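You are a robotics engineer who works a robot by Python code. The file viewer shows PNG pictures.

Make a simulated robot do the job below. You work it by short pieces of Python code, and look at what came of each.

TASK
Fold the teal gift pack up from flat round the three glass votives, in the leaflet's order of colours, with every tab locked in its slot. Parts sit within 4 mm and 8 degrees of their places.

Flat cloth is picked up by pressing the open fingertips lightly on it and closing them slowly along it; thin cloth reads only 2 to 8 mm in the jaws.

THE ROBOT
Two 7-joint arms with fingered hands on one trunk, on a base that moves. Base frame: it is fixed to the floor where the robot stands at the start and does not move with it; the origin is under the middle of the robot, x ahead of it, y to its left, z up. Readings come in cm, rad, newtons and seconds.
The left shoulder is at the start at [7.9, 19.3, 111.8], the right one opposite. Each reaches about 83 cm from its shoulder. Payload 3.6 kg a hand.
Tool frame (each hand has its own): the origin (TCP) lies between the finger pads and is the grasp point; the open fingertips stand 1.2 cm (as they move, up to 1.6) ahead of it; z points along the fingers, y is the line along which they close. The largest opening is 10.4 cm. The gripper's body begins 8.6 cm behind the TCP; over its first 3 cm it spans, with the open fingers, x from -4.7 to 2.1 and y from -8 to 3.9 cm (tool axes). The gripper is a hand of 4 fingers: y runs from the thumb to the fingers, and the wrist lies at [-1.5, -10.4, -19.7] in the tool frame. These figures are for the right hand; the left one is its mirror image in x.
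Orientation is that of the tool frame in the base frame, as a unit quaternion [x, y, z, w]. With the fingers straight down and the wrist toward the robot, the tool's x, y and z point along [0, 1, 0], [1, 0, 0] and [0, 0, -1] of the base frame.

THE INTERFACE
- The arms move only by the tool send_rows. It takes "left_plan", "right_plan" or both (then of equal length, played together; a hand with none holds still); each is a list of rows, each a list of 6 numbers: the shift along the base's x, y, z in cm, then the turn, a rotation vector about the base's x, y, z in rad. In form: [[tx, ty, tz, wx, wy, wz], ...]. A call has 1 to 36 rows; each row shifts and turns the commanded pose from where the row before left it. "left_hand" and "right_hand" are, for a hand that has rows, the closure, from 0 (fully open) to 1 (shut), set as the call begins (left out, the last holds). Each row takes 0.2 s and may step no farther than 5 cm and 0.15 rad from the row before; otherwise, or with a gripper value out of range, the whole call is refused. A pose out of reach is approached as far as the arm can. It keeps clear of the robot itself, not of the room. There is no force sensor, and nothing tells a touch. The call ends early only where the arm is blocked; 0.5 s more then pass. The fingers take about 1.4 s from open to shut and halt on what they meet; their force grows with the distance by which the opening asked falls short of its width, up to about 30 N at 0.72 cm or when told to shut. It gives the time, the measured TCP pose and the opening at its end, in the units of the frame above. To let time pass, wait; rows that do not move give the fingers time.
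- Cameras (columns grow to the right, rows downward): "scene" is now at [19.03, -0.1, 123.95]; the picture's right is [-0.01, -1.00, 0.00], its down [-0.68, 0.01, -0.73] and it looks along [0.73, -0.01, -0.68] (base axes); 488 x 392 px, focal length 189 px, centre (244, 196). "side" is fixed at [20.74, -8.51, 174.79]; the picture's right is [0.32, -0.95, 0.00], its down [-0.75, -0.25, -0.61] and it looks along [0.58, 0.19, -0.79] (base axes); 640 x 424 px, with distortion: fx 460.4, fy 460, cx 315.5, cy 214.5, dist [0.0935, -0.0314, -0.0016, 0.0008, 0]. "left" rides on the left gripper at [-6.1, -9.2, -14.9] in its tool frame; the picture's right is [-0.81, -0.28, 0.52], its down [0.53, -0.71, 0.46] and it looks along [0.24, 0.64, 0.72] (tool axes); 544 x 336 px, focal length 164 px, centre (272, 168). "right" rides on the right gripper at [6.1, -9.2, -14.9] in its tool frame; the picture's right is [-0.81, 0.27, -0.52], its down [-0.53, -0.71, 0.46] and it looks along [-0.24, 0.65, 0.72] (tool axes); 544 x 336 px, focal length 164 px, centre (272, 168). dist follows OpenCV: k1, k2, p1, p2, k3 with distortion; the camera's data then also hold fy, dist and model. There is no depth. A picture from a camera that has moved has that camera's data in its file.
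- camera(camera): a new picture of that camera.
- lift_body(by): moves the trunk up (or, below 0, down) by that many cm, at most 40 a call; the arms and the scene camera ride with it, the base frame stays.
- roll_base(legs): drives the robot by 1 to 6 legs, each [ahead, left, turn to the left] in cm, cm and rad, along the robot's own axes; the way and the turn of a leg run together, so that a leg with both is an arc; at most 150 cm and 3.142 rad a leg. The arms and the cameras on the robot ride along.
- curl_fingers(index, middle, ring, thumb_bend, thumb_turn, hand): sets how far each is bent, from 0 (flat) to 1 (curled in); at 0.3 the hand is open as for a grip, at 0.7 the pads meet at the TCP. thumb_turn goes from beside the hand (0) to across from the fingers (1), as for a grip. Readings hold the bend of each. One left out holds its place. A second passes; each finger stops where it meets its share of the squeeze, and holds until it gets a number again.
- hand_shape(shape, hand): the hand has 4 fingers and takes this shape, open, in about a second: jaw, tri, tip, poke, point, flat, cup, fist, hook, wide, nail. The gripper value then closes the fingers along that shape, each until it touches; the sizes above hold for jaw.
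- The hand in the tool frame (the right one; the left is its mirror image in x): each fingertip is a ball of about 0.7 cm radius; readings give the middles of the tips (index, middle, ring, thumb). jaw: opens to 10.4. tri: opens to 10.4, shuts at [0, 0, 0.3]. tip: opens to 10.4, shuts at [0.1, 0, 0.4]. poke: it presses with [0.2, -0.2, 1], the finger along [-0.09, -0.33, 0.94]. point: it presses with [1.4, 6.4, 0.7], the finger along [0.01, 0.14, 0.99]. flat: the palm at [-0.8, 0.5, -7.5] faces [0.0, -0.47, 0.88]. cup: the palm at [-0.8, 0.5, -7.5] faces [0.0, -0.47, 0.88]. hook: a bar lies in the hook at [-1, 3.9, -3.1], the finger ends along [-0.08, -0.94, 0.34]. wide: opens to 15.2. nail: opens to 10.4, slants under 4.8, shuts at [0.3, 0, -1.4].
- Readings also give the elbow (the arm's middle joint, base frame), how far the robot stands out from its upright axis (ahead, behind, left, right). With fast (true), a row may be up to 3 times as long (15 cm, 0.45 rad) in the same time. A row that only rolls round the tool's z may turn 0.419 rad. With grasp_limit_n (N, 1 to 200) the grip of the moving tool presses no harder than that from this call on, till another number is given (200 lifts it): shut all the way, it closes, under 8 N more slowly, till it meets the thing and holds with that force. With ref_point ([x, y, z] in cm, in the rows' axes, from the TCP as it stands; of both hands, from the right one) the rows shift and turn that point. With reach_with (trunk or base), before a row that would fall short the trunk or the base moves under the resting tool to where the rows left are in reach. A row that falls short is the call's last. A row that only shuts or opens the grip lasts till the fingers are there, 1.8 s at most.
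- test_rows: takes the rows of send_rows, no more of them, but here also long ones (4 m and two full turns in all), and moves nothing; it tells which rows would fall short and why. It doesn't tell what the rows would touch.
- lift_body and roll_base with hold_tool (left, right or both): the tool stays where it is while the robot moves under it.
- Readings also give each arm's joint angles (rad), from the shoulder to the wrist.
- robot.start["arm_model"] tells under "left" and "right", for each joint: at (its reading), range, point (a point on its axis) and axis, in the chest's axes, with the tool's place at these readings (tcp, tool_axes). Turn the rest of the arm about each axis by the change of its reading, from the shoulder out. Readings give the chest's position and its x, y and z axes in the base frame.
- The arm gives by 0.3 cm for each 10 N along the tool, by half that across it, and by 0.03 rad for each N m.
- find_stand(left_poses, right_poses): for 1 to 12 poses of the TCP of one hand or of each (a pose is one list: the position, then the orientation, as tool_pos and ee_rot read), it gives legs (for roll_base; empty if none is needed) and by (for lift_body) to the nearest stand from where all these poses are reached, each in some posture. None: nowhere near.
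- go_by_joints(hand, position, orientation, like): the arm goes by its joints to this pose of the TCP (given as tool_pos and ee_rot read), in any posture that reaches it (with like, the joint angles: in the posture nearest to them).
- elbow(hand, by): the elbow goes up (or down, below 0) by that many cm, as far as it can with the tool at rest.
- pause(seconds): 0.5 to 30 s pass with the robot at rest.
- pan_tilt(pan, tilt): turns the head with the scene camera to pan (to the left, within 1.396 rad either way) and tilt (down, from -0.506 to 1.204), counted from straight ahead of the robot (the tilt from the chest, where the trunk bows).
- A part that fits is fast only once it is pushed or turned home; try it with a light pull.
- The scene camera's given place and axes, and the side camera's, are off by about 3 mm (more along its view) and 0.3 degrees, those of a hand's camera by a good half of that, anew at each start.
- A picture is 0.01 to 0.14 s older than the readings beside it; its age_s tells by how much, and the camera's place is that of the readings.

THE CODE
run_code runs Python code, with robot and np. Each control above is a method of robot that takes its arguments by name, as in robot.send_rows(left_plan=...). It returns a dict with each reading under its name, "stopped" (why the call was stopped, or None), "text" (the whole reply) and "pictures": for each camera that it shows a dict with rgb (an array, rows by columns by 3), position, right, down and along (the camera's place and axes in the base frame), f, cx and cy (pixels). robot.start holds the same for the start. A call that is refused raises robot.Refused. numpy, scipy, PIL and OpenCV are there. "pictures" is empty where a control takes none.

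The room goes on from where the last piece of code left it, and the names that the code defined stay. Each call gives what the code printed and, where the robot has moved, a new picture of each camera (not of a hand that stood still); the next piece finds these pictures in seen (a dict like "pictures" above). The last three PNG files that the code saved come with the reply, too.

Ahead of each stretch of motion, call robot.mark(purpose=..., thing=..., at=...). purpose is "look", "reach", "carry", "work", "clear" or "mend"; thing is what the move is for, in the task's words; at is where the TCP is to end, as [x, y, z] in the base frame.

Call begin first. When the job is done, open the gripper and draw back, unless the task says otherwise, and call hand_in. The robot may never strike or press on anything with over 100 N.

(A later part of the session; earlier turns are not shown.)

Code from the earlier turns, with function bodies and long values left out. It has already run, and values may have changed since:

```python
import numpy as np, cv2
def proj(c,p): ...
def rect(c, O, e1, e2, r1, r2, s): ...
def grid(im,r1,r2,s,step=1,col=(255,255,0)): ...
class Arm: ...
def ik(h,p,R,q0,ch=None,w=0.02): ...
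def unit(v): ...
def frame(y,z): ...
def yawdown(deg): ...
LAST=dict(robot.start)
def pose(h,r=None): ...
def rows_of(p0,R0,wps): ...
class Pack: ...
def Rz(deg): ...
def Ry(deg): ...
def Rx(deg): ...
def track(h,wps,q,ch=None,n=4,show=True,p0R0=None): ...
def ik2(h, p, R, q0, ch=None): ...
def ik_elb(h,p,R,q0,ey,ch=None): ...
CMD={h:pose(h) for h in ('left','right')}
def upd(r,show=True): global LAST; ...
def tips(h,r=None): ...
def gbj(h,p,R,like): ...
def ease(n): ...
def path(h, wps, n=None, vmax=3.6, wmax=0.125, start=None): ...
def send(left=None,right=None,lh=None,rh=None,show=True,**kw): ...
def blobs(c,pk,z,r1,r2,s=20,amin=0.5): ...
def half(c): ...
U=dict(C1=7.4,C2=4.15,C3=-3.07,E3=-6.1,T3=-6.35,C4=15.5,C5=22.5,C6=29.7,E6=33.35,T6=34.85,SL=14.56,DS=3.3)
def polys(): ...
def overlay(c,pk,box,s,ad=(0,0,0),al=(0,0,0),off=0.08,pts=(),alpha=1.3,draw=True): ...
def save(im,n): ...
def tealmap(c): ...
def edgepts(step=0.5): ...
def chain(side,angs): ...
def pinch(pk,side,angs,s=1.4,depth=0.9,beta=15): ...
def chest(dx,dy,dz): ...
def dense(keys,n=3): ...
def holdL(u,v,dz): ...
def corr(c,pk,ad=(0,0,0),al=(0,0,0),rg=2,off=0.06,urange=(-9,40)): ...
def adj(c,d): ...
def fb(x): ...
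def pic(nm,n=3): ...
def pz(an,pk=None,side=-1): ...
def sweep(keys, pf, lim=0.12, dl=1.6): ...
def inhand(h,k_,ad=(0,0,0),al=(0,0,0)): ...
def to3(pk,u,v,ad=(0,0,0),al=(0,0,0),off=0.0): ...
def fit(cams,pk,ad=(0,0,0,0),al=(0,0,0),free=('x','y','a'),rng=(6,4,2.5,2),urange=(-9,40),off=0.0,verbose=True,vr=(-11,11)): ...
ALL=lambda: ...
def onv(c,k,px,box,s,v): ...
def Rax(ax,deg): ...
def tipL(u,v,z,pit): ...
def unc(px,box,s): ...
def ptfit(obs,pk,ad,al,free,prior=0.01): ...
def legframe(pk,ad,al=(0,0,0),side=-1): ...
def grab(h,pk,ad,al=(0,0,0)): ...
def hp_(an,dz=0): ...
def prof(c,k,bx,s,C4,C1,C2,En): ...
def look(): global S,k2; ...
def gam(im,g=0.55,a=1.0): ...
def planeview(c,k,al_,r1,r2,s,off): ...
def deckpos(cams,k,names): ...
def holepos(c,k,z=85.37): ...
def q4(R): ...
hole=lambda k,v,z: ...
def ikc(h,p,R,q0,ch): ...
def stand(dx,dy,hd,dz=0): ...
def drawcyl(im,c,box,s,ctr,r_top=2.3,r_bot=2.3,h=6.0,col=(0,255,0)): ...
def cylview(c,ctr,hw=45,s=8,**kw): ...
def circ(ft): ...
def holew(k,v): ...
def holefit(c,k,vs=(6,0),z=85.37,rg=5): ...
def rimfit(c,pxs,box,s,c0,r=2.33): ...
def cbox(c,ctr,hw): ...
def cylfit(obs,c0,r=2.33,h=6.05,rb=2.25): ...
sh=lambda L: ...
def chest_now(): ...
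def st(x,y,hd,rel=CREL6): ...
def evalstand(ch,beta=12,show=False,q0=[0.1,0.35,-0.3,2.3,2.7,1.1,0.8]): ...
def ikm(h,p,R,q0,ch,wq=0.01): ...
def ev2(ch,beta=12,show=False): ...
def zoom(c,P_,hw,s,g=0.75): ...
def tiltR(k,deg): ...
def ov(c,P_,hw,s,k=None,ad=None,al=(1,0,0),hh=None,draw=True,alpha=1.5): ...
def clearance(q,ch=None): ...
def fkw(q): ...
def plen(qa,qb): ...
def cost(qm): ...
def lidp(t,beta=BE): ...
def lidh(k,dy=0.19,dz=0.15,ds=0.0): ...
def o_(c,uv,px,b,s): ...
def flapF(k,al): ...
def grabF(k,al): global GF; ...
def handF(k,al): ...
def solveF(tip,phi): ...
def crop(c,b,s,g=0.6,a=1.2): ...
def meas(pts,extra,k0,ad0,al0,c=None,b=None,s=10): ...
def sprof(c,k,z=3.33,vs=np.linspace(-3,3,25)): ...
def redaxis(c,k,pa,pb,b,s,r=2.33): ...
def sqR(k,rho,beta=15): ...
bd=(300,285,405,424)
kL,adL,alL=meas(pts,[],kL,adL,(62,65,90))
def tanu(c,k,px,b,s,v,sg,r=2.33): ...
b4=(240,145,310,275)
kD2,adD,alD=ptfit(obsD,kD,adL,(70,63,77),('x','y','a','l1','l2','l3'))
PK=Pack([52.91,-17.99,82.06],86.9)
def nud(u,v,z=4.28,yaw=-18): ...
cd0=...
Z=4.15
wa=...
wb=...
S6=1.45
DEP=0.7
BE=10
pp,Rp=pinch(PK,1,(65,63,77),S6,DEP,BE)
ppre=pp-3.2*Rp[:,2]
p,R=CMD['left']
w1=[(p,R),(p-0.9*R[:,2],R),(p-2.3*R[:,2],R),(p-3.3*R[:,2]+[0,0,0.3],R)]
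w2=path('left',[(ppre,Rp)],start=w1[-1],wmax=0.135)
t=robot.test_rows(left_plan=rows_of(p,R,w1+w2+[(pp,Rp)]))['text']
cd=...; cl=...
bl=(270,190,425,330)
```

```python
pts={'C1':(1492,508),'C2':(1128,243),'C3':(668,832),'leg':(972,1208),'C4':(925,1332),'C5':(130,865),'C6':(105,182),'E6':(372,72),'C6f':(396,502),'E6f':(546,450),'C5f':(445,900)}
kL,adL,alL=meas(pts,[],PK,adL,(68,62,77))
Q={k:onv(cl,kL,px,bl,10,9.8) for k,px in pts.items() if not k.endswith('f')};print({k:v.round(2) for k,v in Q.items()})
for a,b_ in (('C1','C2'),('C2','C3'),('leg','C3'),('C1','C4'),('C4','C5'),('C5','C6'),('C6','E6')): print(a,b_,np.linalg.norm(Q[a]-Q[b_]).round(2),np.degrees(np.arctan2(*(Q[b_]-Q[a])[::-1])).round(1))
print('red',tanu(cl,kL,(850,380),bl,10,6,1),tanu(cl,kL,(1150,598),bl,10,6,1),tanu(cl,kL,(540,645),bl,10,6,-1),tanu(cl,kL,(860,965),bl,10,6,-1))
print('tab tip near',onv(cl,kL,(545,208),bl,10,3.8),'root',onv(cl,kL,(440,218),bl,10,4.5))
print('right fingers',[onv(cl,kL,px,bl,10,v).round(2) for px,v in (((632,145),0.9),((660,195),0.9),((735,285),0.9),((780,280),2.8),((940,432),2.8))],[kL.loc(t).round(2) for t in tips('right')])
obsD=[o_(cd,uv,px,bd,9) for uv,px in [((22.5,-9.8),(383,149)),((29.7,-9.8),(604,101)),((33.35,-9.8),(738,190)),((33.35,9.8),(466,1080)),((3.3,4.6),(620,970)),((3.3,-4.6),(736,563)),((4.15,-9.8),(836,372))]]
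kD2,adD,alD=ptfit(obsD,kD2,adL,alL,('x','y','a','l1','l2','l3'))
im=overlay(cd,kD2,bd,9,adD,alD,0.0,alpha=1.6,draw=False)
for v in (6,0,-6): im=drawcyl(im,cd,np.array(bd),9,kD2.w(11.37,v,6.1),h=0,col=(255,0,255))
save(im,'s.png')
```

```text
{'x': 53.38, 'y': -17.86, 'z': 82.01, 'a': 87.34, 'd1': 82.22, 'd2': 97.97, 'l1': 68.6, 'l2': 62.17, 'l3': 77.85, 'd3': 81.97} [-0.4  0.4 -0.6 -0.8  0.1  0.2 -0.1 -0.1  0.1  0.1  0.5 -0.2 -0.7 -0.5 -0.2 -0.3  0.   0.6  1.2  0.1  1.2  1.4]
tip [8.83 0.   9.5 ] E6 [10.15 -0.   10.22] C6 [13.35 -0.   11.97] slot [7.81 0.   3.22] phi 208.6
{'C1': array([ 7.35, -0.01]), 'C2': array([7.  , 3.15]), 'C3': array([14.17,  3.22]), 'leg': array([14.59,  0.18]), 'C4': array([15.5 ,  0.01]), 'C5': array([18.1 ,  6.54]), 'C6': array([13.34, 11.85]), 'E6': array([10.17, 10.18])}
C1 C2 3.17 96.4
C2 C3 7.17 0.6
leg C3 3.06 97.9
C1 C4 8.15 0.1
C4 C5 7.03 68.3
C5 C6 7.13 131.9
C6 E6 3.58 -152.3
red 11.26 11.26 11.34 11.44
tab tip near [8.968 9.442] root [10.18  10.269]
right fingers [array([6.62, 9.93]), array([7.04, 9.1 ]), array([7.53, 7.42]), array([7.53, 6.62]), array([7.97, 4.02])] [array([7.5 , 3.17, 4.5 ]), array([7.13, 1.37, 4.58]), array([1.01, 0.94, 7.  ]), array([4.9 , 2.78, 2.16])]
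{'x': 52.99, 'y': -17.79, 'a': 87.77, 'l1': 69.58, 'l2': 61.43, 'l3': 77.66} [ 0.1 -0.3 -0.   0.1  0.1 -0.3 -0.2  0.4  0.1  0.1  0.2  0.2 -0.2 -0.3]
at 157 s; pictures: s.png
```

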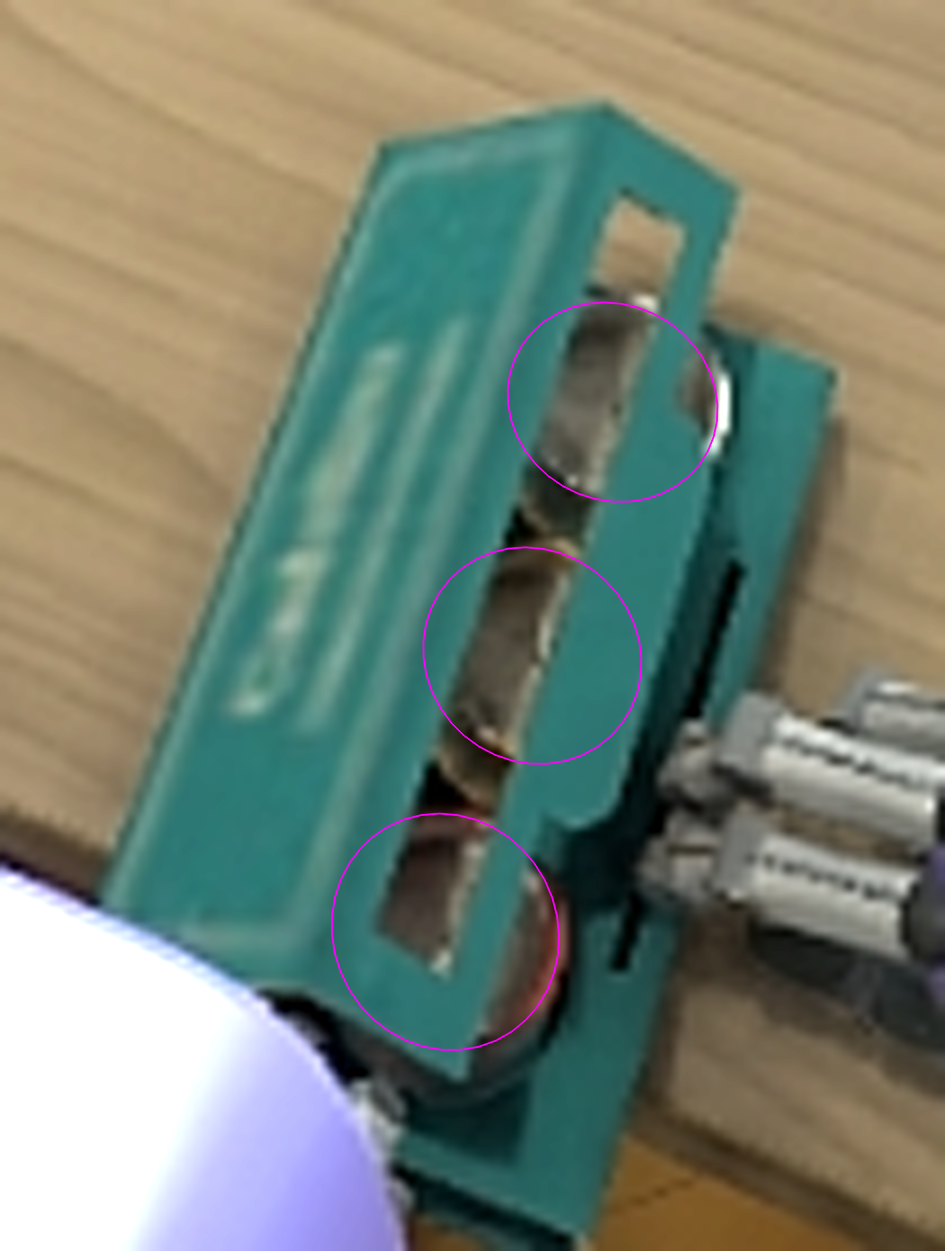

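```python
PK=Pack(kL.O+0.28*kL.v,87.5);PK=Pack(PK.O+(kL.w(12,9.8)+0.28*kL.v-PK.w(12,9.8)),87.5);print(PK.O)
pp,Rp=pinch(PK,1,alL,S6,DEP,BE);pp=pp+0.1*Rp[:,1]
wl=path('left',[(pp-2.0*Rp[:,2],Rp),(pp,Rp)],n=8)
wr=path('right',[nud(7.1,-4.5,4.6,-15),nud(7.05,-6.0,4.4,-16)],n=6)+[nud(7.05,-6.0,4.0,-16),nud(7.05,-6.0,3.78,-16)]
t=robot.test_rows(left_plan=rows_of(*CMD['left'],wl),right_plan=rows_of(*CMD['right'],wr))['text'];print(t[:100])
if t.startswith('every'):
    robot.mark(purpose='mend',thing="teal gift pack's window flap (grip it again)",at=pp.tolist())
    send(left=wl,right=wr)
    print([PK.loc(t).round(2) for t in tips('right')],[PK.loc(t).round(2) for t in tips('left')])
    cr=pic('right',4);cl=pic('left',4);cs=pic('scene',4)
    save(np.hstack([ov(cl,PK.w(12,9.8,11),45,9,k=PK,ad=adL,al=alL,alpha=1.8),ov(cr,PK.w(12,9.8,11),45,9,k=PK,ad=adL,al=alL,alpha=1.8)]),'l.png')
```

```text
[ 53.135 -17.819  82.011]
every row is in reach
left fingertips at the last pose, as now bent (base frame): [[44.8, -7.2, 94.7
left [44.64 -5.42 93.45] err [ 0.07 -0.02  0.08] [-0.003 -0.001 -0.   ] w 2.7 q [0.906, 0.595, -1.473, 1.974, 1.435, 1.126, -1.7]
right [ 59.84 -12.67  85.1 ] err [0.03 0.02 0.19] [-0.001  0.001 -0.004] w 2.05 q [1.14, 0.272, -0.206, 0.874, 1.796, -1.351, -1.599]
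[array([ 7.13, -6.04,  3.97]), array([ 6.59, -7.8 ,  4.04]), array([ 0.47, -7.65,  6.48]), array([ 4.5 , -6.17,  1.64])] [array([10.31,  8.82, 12.77]), array([11.79,  8.53, 13.61]), array([15.32, 14.04, 12.34]), array([12.93,  8.69,  9.64])]
at 159 s; pictures: scene, right, left, side, l.png
```

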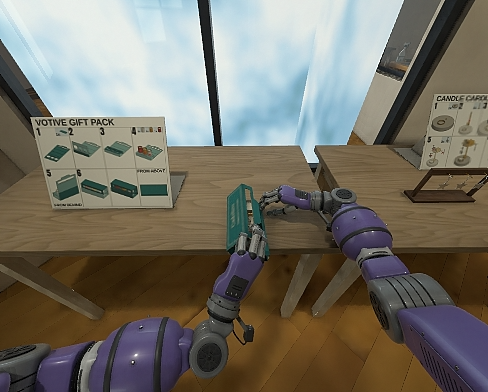

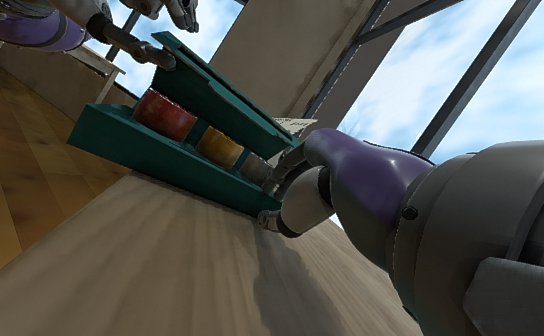

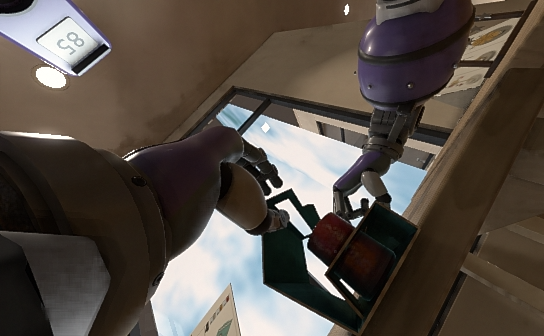

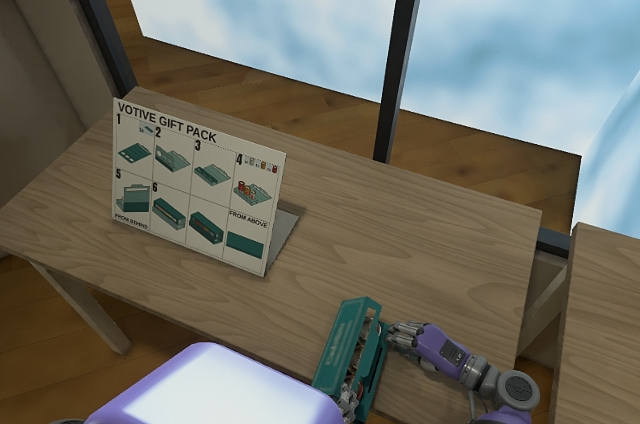

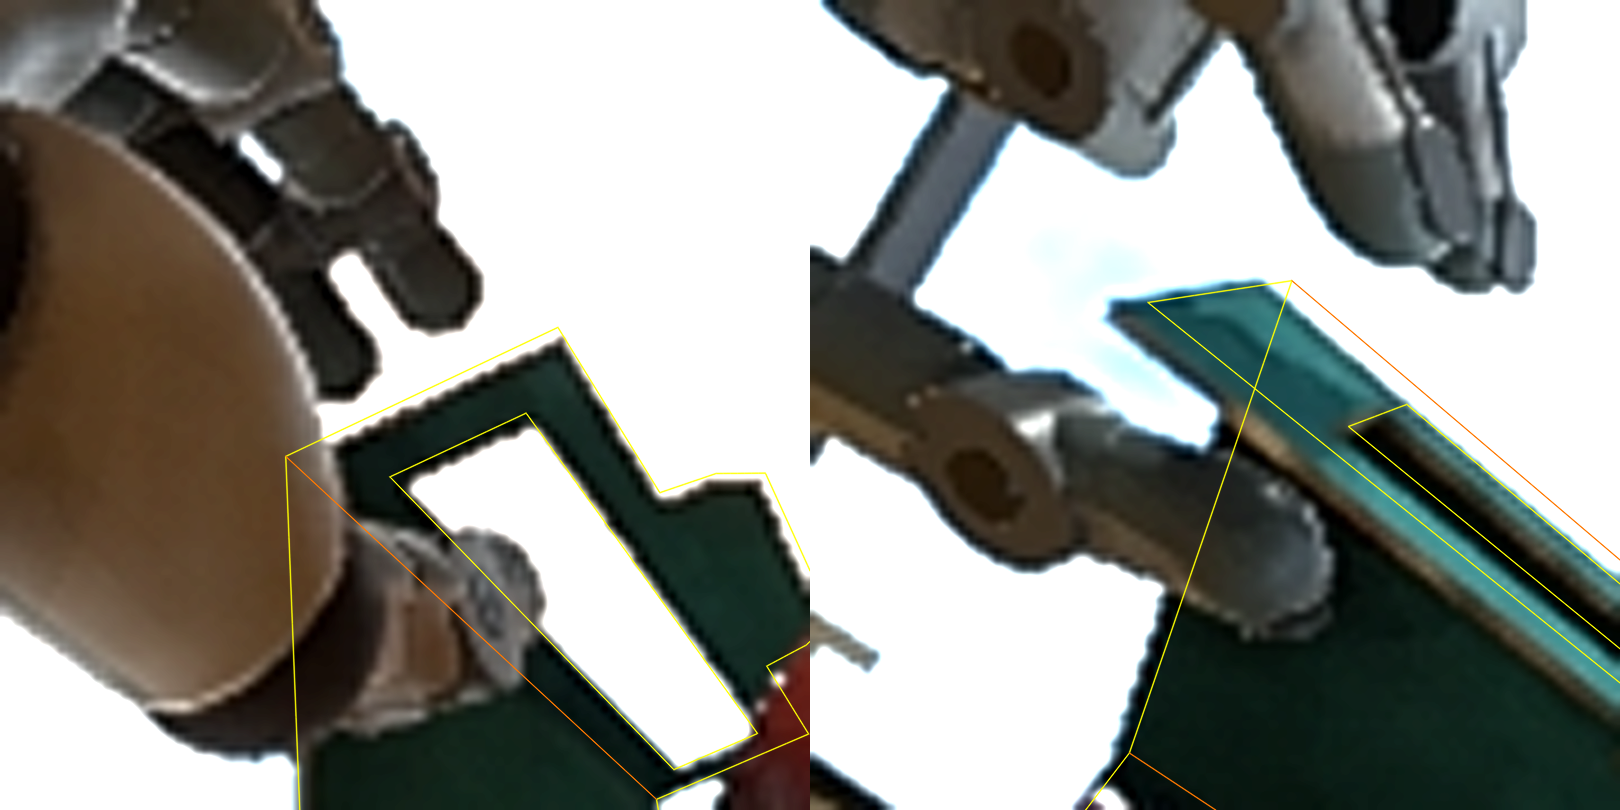

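```python
p,R=CMD['left'];p=p+0.2*PK.v
robot.mark(purpose='work',thing="teal gift pack's flap tab into the deck slot",at=pinch(PK,1,(92,88,88),S6,DEP,BE)[0].tolist())
send(left=[(p,R)],show=False)
send(left=[(p,R)],lh=1.0,grasp_limit_n=200,show=False)
print(LAST['left_fingertips'])
grabF(PK,alL)
keys=[tuple(alL)]+[solveF(t,ph) for t,ph in [((8.25,8.0),224),((7.95,6.3),242),((7.92,4.6),259)]]
print(np.round(keys,1))
w=sweep(keys,lambda k:handF(PK,k),lim=0.1,dl=1.2)
t=robot.test_rows(left_plan=rows_of(*CMD['left'],w))['text'];print(len(w),t[:100])
if t.startswith('every'):
    send(left=w)
    print(LAST['left_fingertips'],LAST["left joints allow a turn about the tool's z of"])
    cr=pic('right',4);cl=pic('left',6);cd=pic('side',6)
    bl=(245,160,385,300)
    save(crop(cl,bl,10,0.55,1.25),'l.png');bd=(315,295,405,415);br=(90,50,290,230)
    save(np.hstack([crop(cd,bd,9,0.6,1.1),crop(cr,br,6)]),'s.png')
```

```text
[[-0.73, 0.32, 0.25], [0.81, 0.3, 0.42], [2.54, -0.62, -5.72], [0.05, -0.86, 0.19]]
[[ 68.6  62.2  77.8]
 [ 75.   63.   86. ]
 [ 82.5  64.6  94.9]
 [ 89.2  69.1 100.6]]
12 every row is in reach
left fingertips at the last pose, as now bent (base frame): [[44.4, -9.3, 89.5
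left [44.22 -8.93 90.22] err [ 0.   -0.04 -0.04] [-0.001 -0.004 -0.003] w 0.0 q [1.051, 0.581, -1.527, 2.161, 2.211, 0.925, -2.934]
right [ 59.83 -12.59  85.2 ] err [0.02 0.1  0.29] [ 0.002  0.004 -0.001] w 2.05 q [1.138, 0.272, -0.204, 0.878, 1.799, -1.353, -1.6]
[[-0.88, 0.26, 0.27], [0.84, 0.22, 0.37], [2.62, -0.41, -6.44], [-0.1, -0.76, 0.18]] [0.524, -3.142]
at 165 s; pictures: scene, left, side, l.png
```

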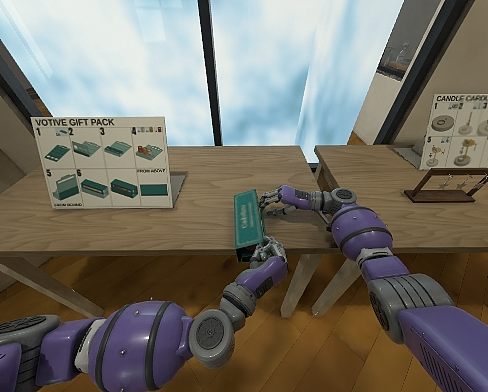

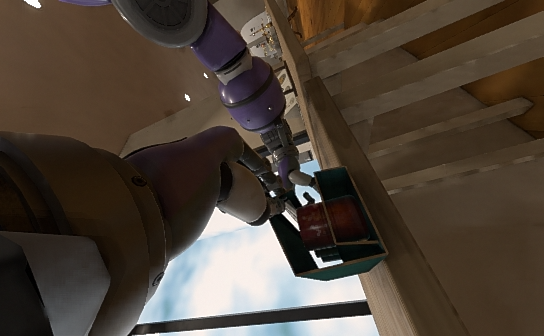

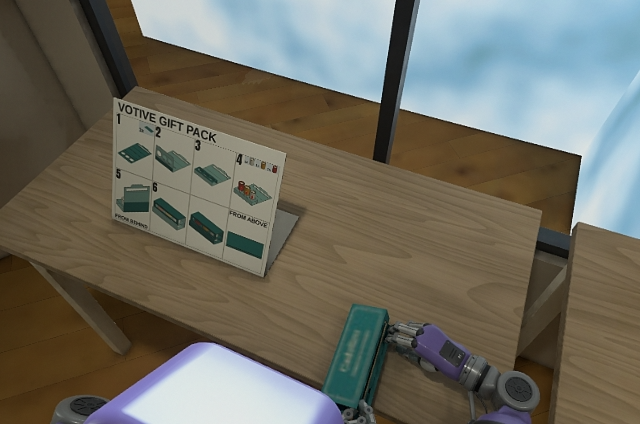

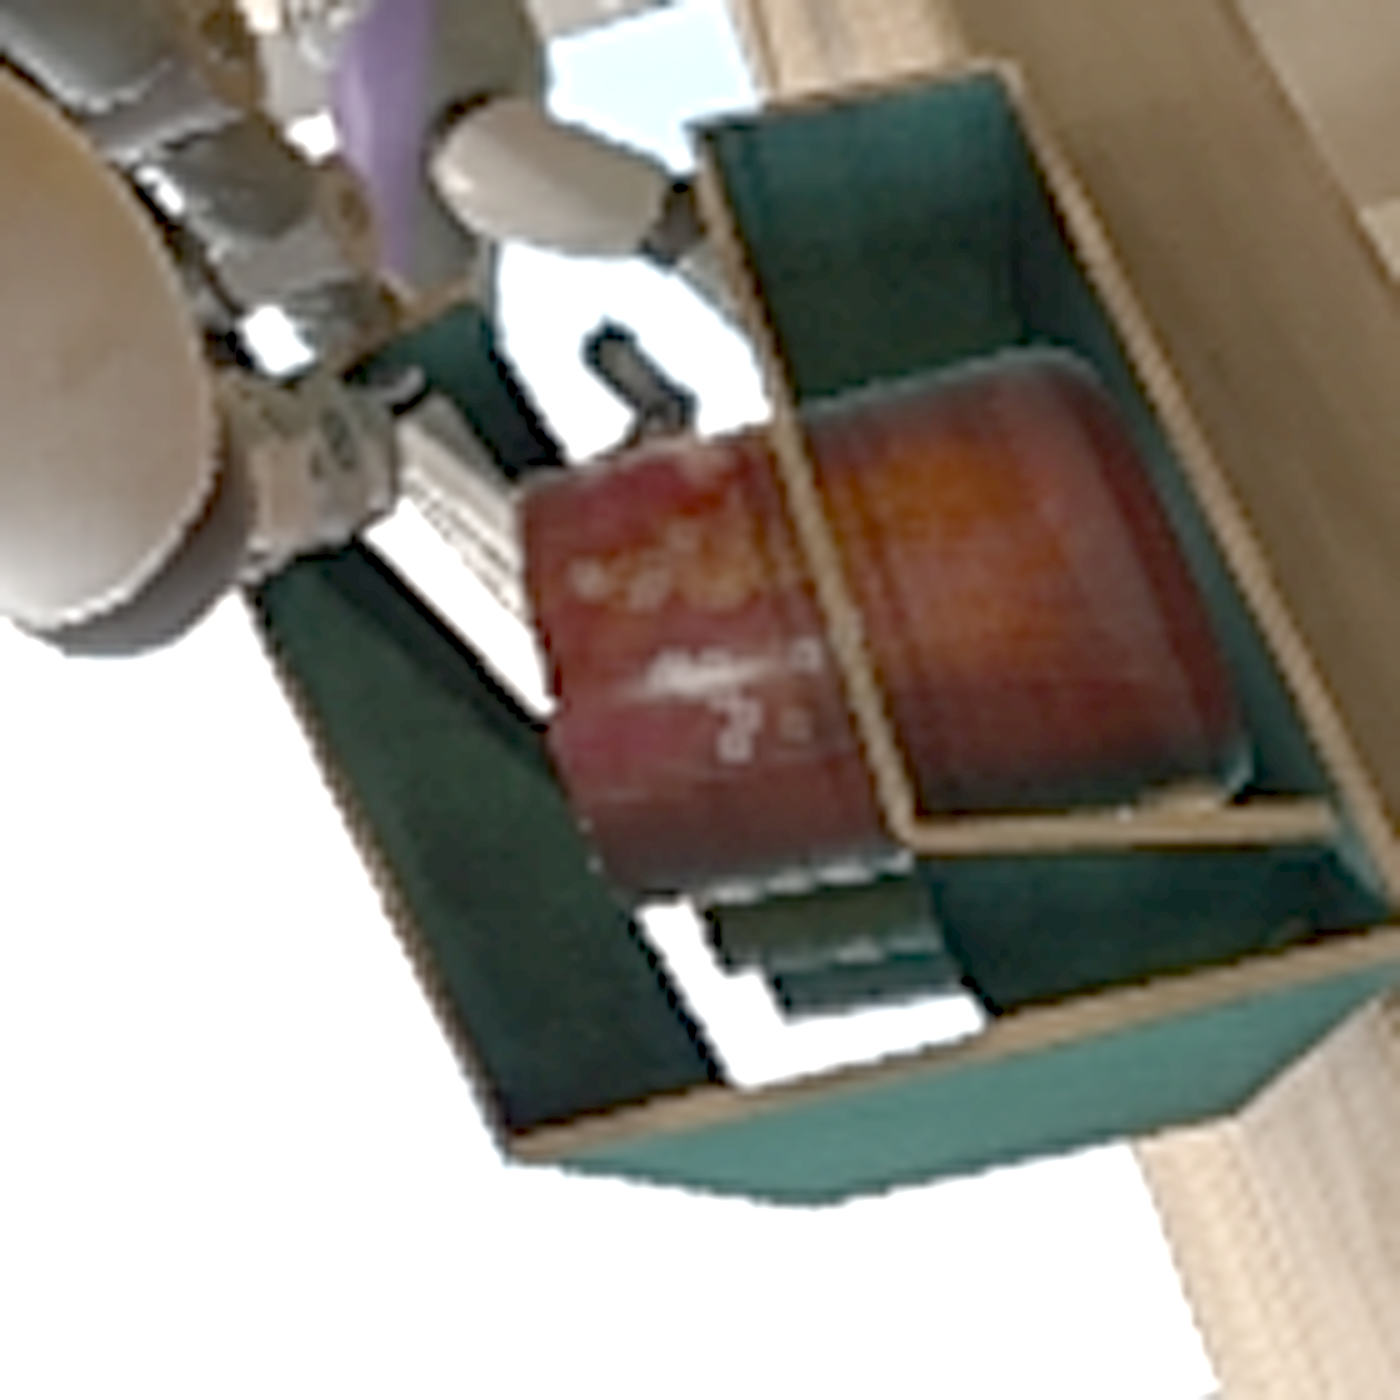

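```python
U['E6']=33.35
pts={'C1':(1005,70),'C2':(693,125),'C3':(908,840),'leg':(1335,818),'C5':(510,1150),'E6':(476,285),'C5f':(808,1205),'C4f':(1237,1110)}
kL,adL,alL=meas(pts,[],PK,adL,keys[-1])
print('red',tanu(cl,kL,(600,456),bl,10,6,1),tanu(cl,kL,(900,383),bl,10,6,1),tanu(cl,kL,(760,892),bl,10,6,-1),'amber',tanu(cl,kL,(830,962),bl,10,0,-1),'white',tanu(cl,kL,(860,1008),bl,10,-6,-1))
save(overlay(cl,kL,bl,10,adL,alL,0.0,alpha=2.0),'l.png')
br=(80,40,290,220)
save(np.hstack([crop(cd,bd,9,0.6,1.1),crop(cr,br,6)]),'s.png')
us,a1=sprof(cd,kD2);print([(round(float(u),1),int(x[1])) for u,x in zip(us,a1)][6:28])
```

```text
{'x': 53.13, 'y': -17.68, 'z': 82.15, 'a': 87.27, 'd1': 82.48, 'd2': 97.28, 'l1': 86.94, 'l2': 73.74, 'l3': 94.28, 'd3': 82.61} [ 0.4 -0.3 -0.5  0.2  0.3 -0.1 -0.3  0.1  0.2  0.1 -0.   0.   0.2 -0.2 -0.3  0.4]
tip [ 7.74 -0.    4.4 ] E6 [ 8.13 -0.    5.85] C6 [9.08 0.   9.37] slot [7.82 0.   3.23] phi 255.0
red 11.26 11.3 11.37 amber 11.33 white 11.25
[(6.8, 37), (6.9, 42), (7.0, 48), (7.1, 50), (7.2, 49), (7.3, 48), (7.4, 45), (7.5, 43), (7.6, 42), (7.7, 43), (7.8, 44), (7.9, 44), (8.0, 43), (8.1, 43), (8.2, 50), (8.3, 59), (8.4, 54), (8.5, 32), (8.6, 14), (8.7, 16), (8.8, 31), (8.9, 44)]
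at 165 s; pictures: l.png
```

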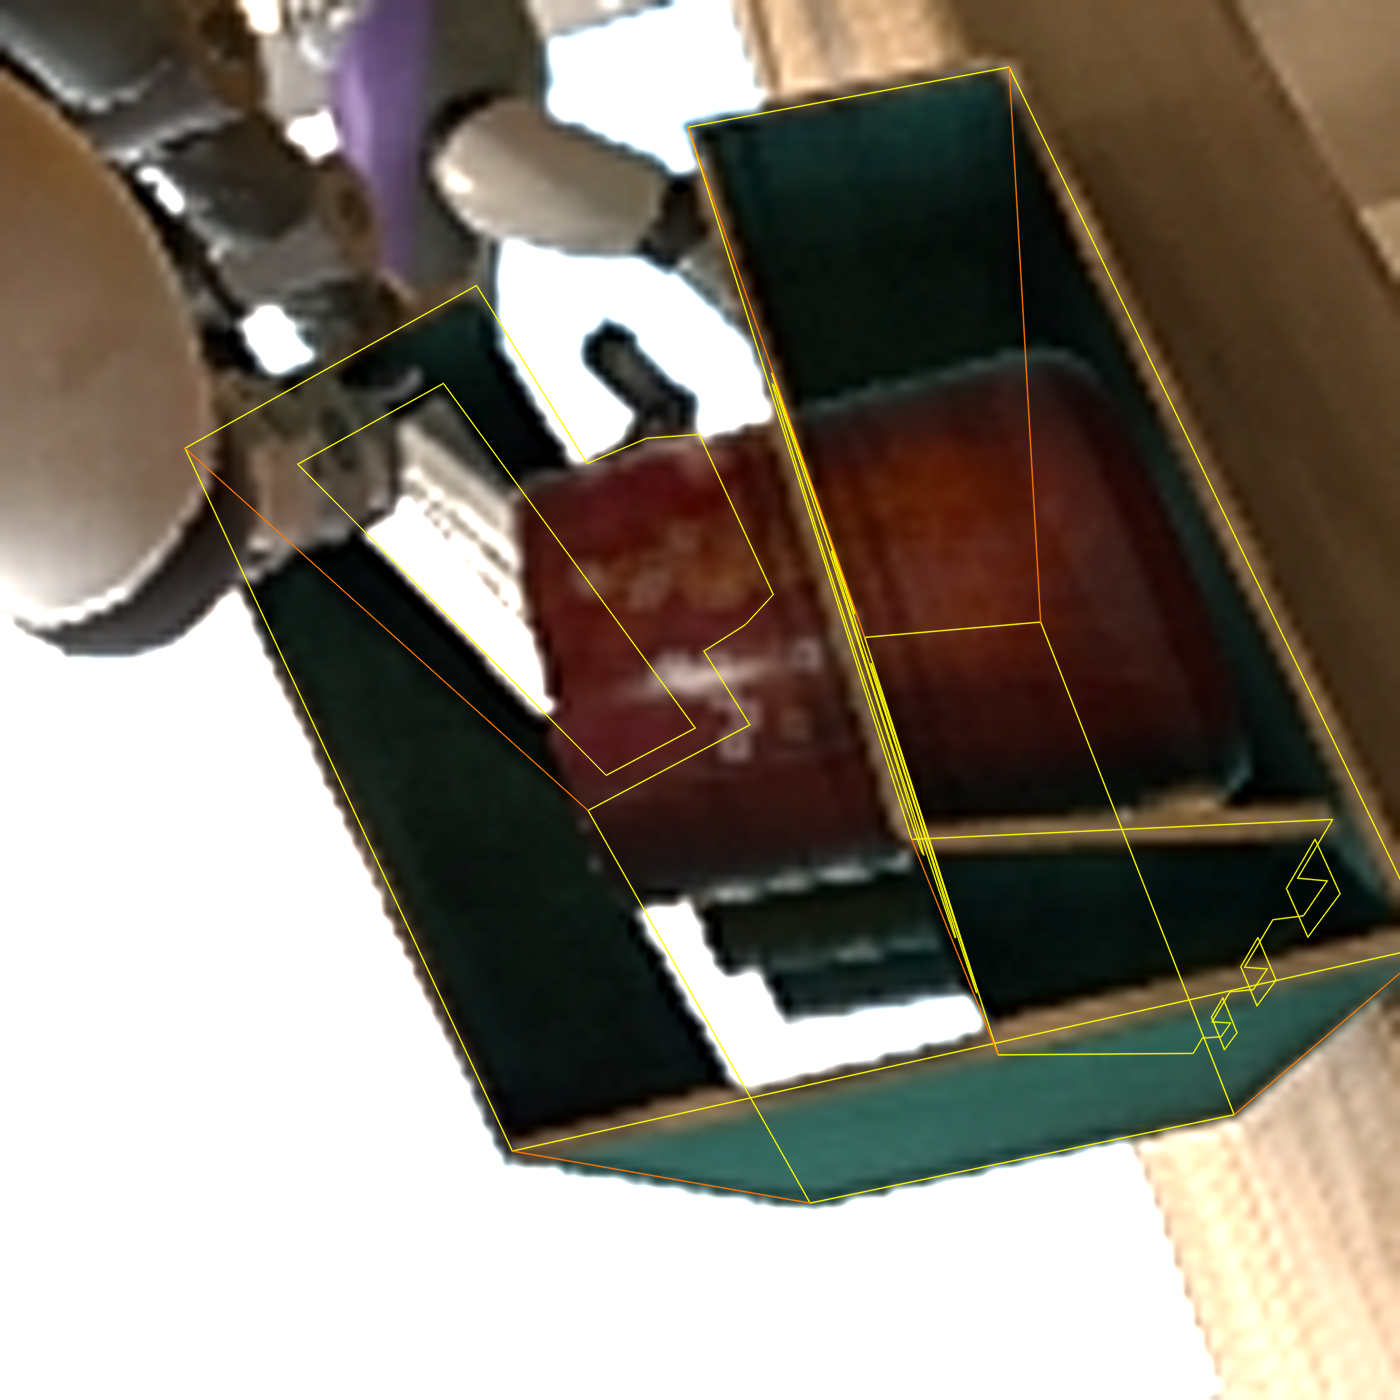

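```python
alN=solveF((7.52,4.4),253.5);grabF(kL,alN)
w=path('left',[handF(kL,solveF((7.85,3.8),262))],n=4)
t=robot.test_rows(left_plan=rows_of(*CMD['left'],w+[handF(kL,solveF((7.9,1.7),269))]))['text'];print(t[:100])
if t.startswith('every'):
    send(left=w)
    print(LAST['left_fingertips'],LAST["left joints allow a turn about the tool's z of"])
    cr=pic('right',4);cl=pic('left',6);cd=pic('side',6)
    bl=(255,140,405,280)
    save(crop(cl,bl,10,0.55,1.25),'l.png');br=(80,50,280,230)
    save(np.hstack([crop(cd,bd,8,0.6,1.1),crop(cr,br,5)[:900].repeat(1,0) if False else cv2.resize(crop(cr,br,5),(1067,960))]),'s.png')
    us,a1=sprof(cd,kD2);print([(round(float(u),1),int(x[1])) for u,x in zip(us,a1)][6:28])
```

```text
every row is in reach
left fingertips at the last pose, as now bent (base frame): [[44.4, -9.7, 86.7
left [44.2  -9.07 89.7 ] err [-0.    0.05 -0.04] [ 0.001  0.001 -0.002] w 0.0 q [1.271, 0.548, -1.731, 2.185, 2.377, 1.1, -3.011]
right [ 59.85 -12.59  85.2 ] err [0.04 0.1  0.29] [ 0.001  0.002 -0.006] w 2.05 q [1.138, 0.272, -0.204, 0.881, 1.799, -1.351, -1.597]
[[-0.88, 0.26, 0.27], [0.84, 0.22, 0.37], [2.62, -0.41, -6.44], [-0.1, -0.76, 0.18]] [0.349, -3.665]
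[(6.8, 37), (6.9, 41), (7.0, 46), (7.1, 50), (7.2, 51), (7.3, 53), (7.4, 54), (7.5, 52), (7.6, 41), (7.7, 22), (7.8, 8), (7.9, 8), (8.0, 16), (8.1, 27), (8.2, 34), (8.3, 33), (8.4, 28), (8.5, 27), (8.6, 34), (8.7, 50), (8.8, 67), (8.9, 79)]
at 166 s; pictures: scene, left, side, l.png, s.png
```

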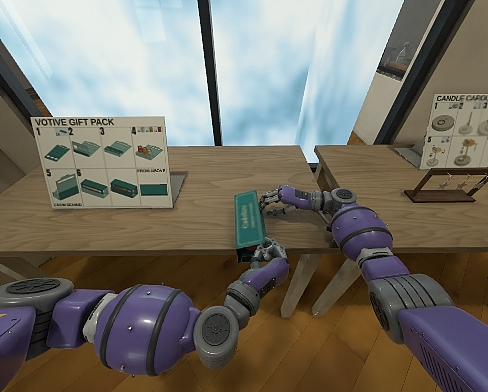

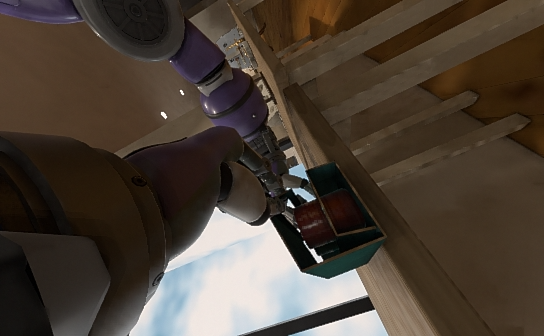

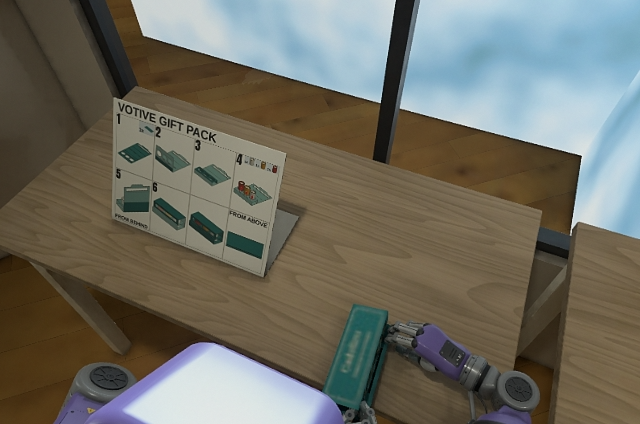

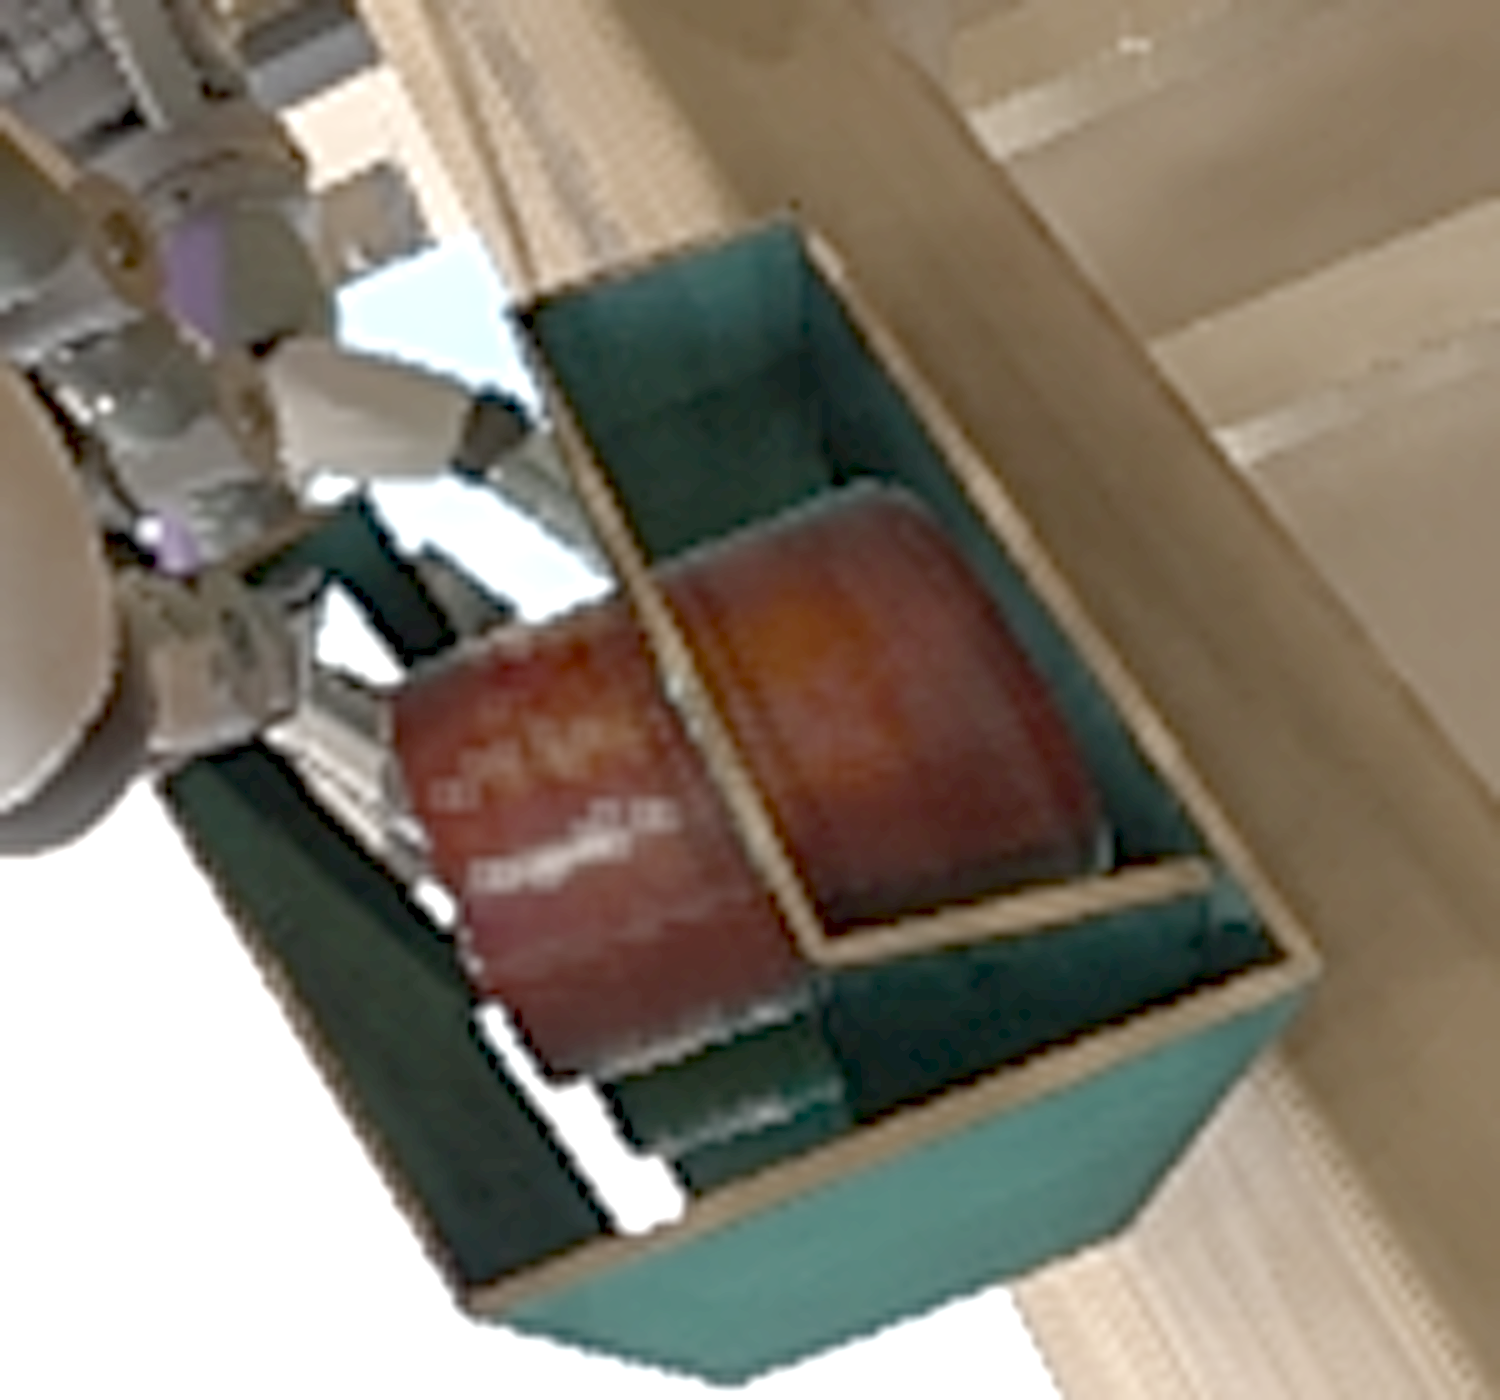

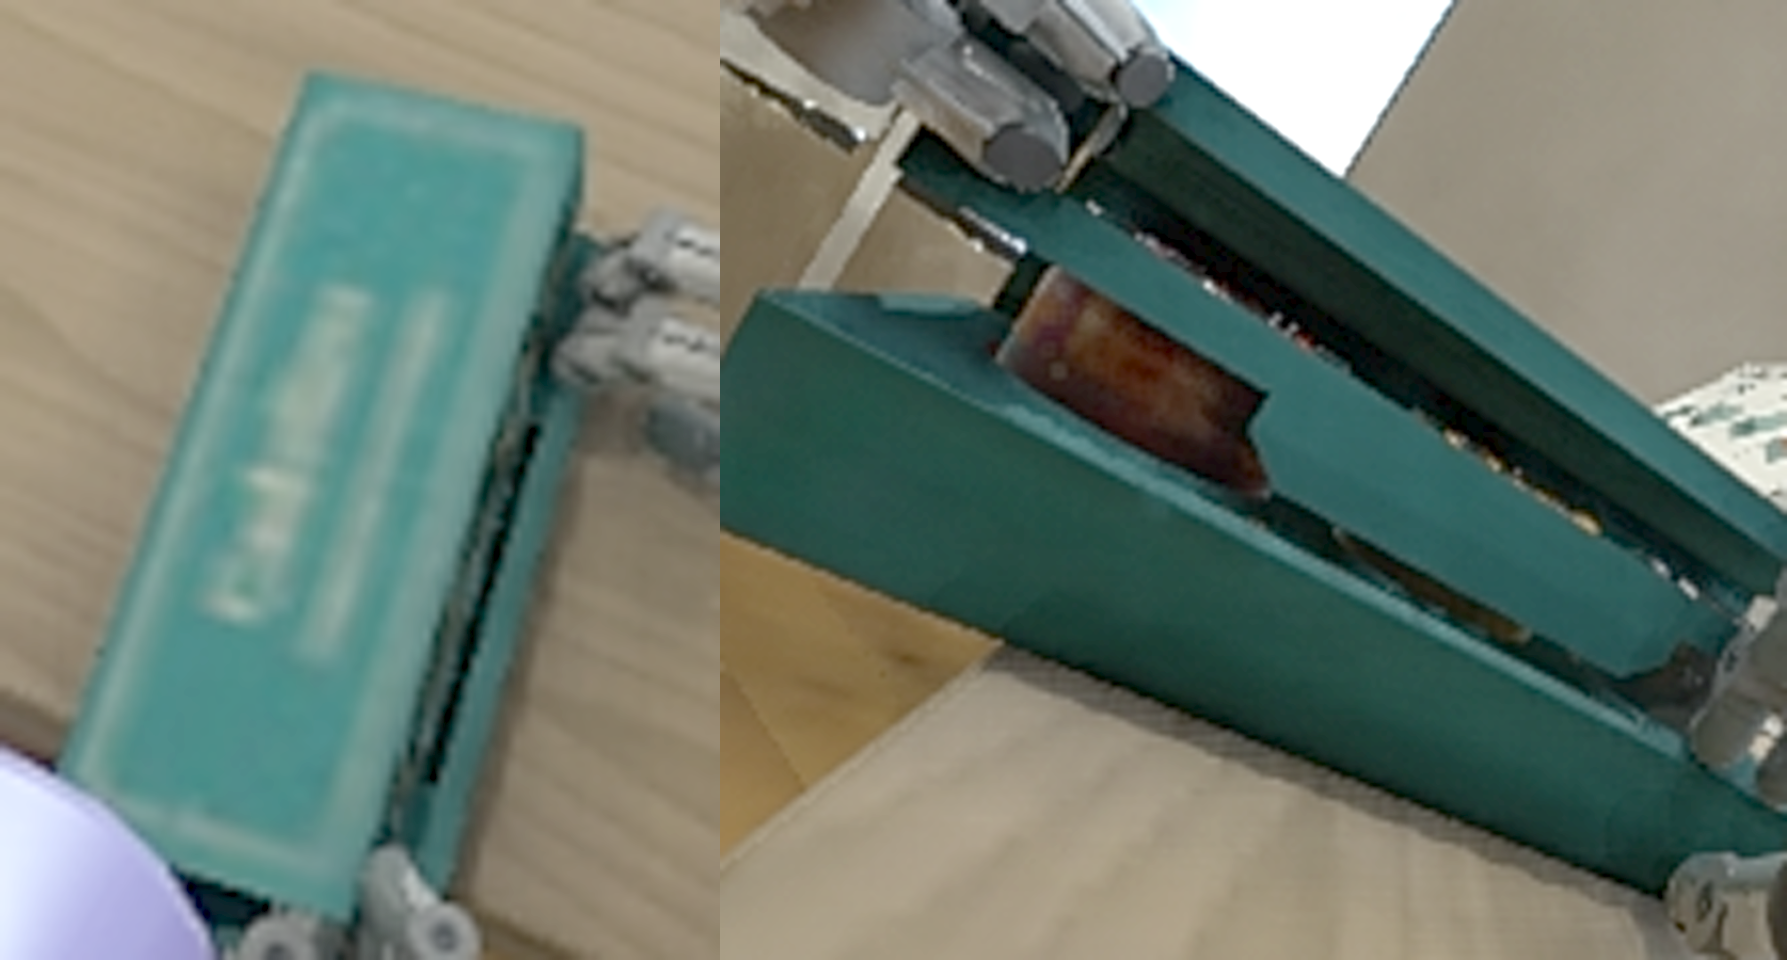

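```python
pts={'C1':(795,222),'C2':(515,312),'C3':(822,952),'leg':(1212,872),'C4':(1312,962),'C5':(472,1303),'E6':(362,497),'C5f':(733,1385),'C4f':(1122,1238)}
kL,adL,alL=meas(pts,[],kL,adL,solveF((8.0,3.8),262))
Q={k:onv(cl,kL,px,bl,10,9.8) for k,px in {**pts,'fl':(250,556),'lid':(165,790)}.items() if not k.endswith('f')};print({k:v.round(2) for k,v in Q.items()})
save(overlay(cl,kL,bl,10,adL,alL,0.0,alpha=2.0),'l.png')
print(sprof(cd,kD2)[1][14:24].round(0))
```

```text
{'x': 53.4, 'y': -17.85, 'z': 82.0, 'a': 87.62, 'd1': 83.0, 'd2': 96.98, 'l1': 88.08, 'l2': 74.78, 'l3': 100.32, 'd3': 81.47} [ 0.3 -0.4 -0.8  0.2  0.2 -0.1 -0.2  0.1 -0.2  0.4  0.2 -0.2 -0.  -0.   0.3  0.1  0.5 -0.4]
tip [8.24 0.   4.01] E6 [ 8.42 -0.    5.49] C6 [8.85 0.   9.12] slot [ 7.85 -0.    3.23] phi 263.2
{'C1': array([7.43, 0.05]), 'C2': array([7.02, 3.14]), 'C3': array([14.22,  3.25]), 'leg': array([14.67,  0.22]), 'C4': array([15.48, -0.03]), 'C5': array([15.74,  7.02]), 'E6': array([8.42, 5.5 ]), 'fl': array([8.54, 6.88]), 'lid': array([10.66,  8.47])}
[[19. 41. 39.]
 [ 8. 23. 21.]
 [ 1.  9.  8.]
 [ 1.  8.  7.]
 [ 7. 17. 16.]
 [15. 28. 26.]
 [22. 34. 31.]
 [21. 33. 30.]
 [17. 29. 25.]
 [13. 28. 23.]]
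at 166 s; pictures: l.png
```

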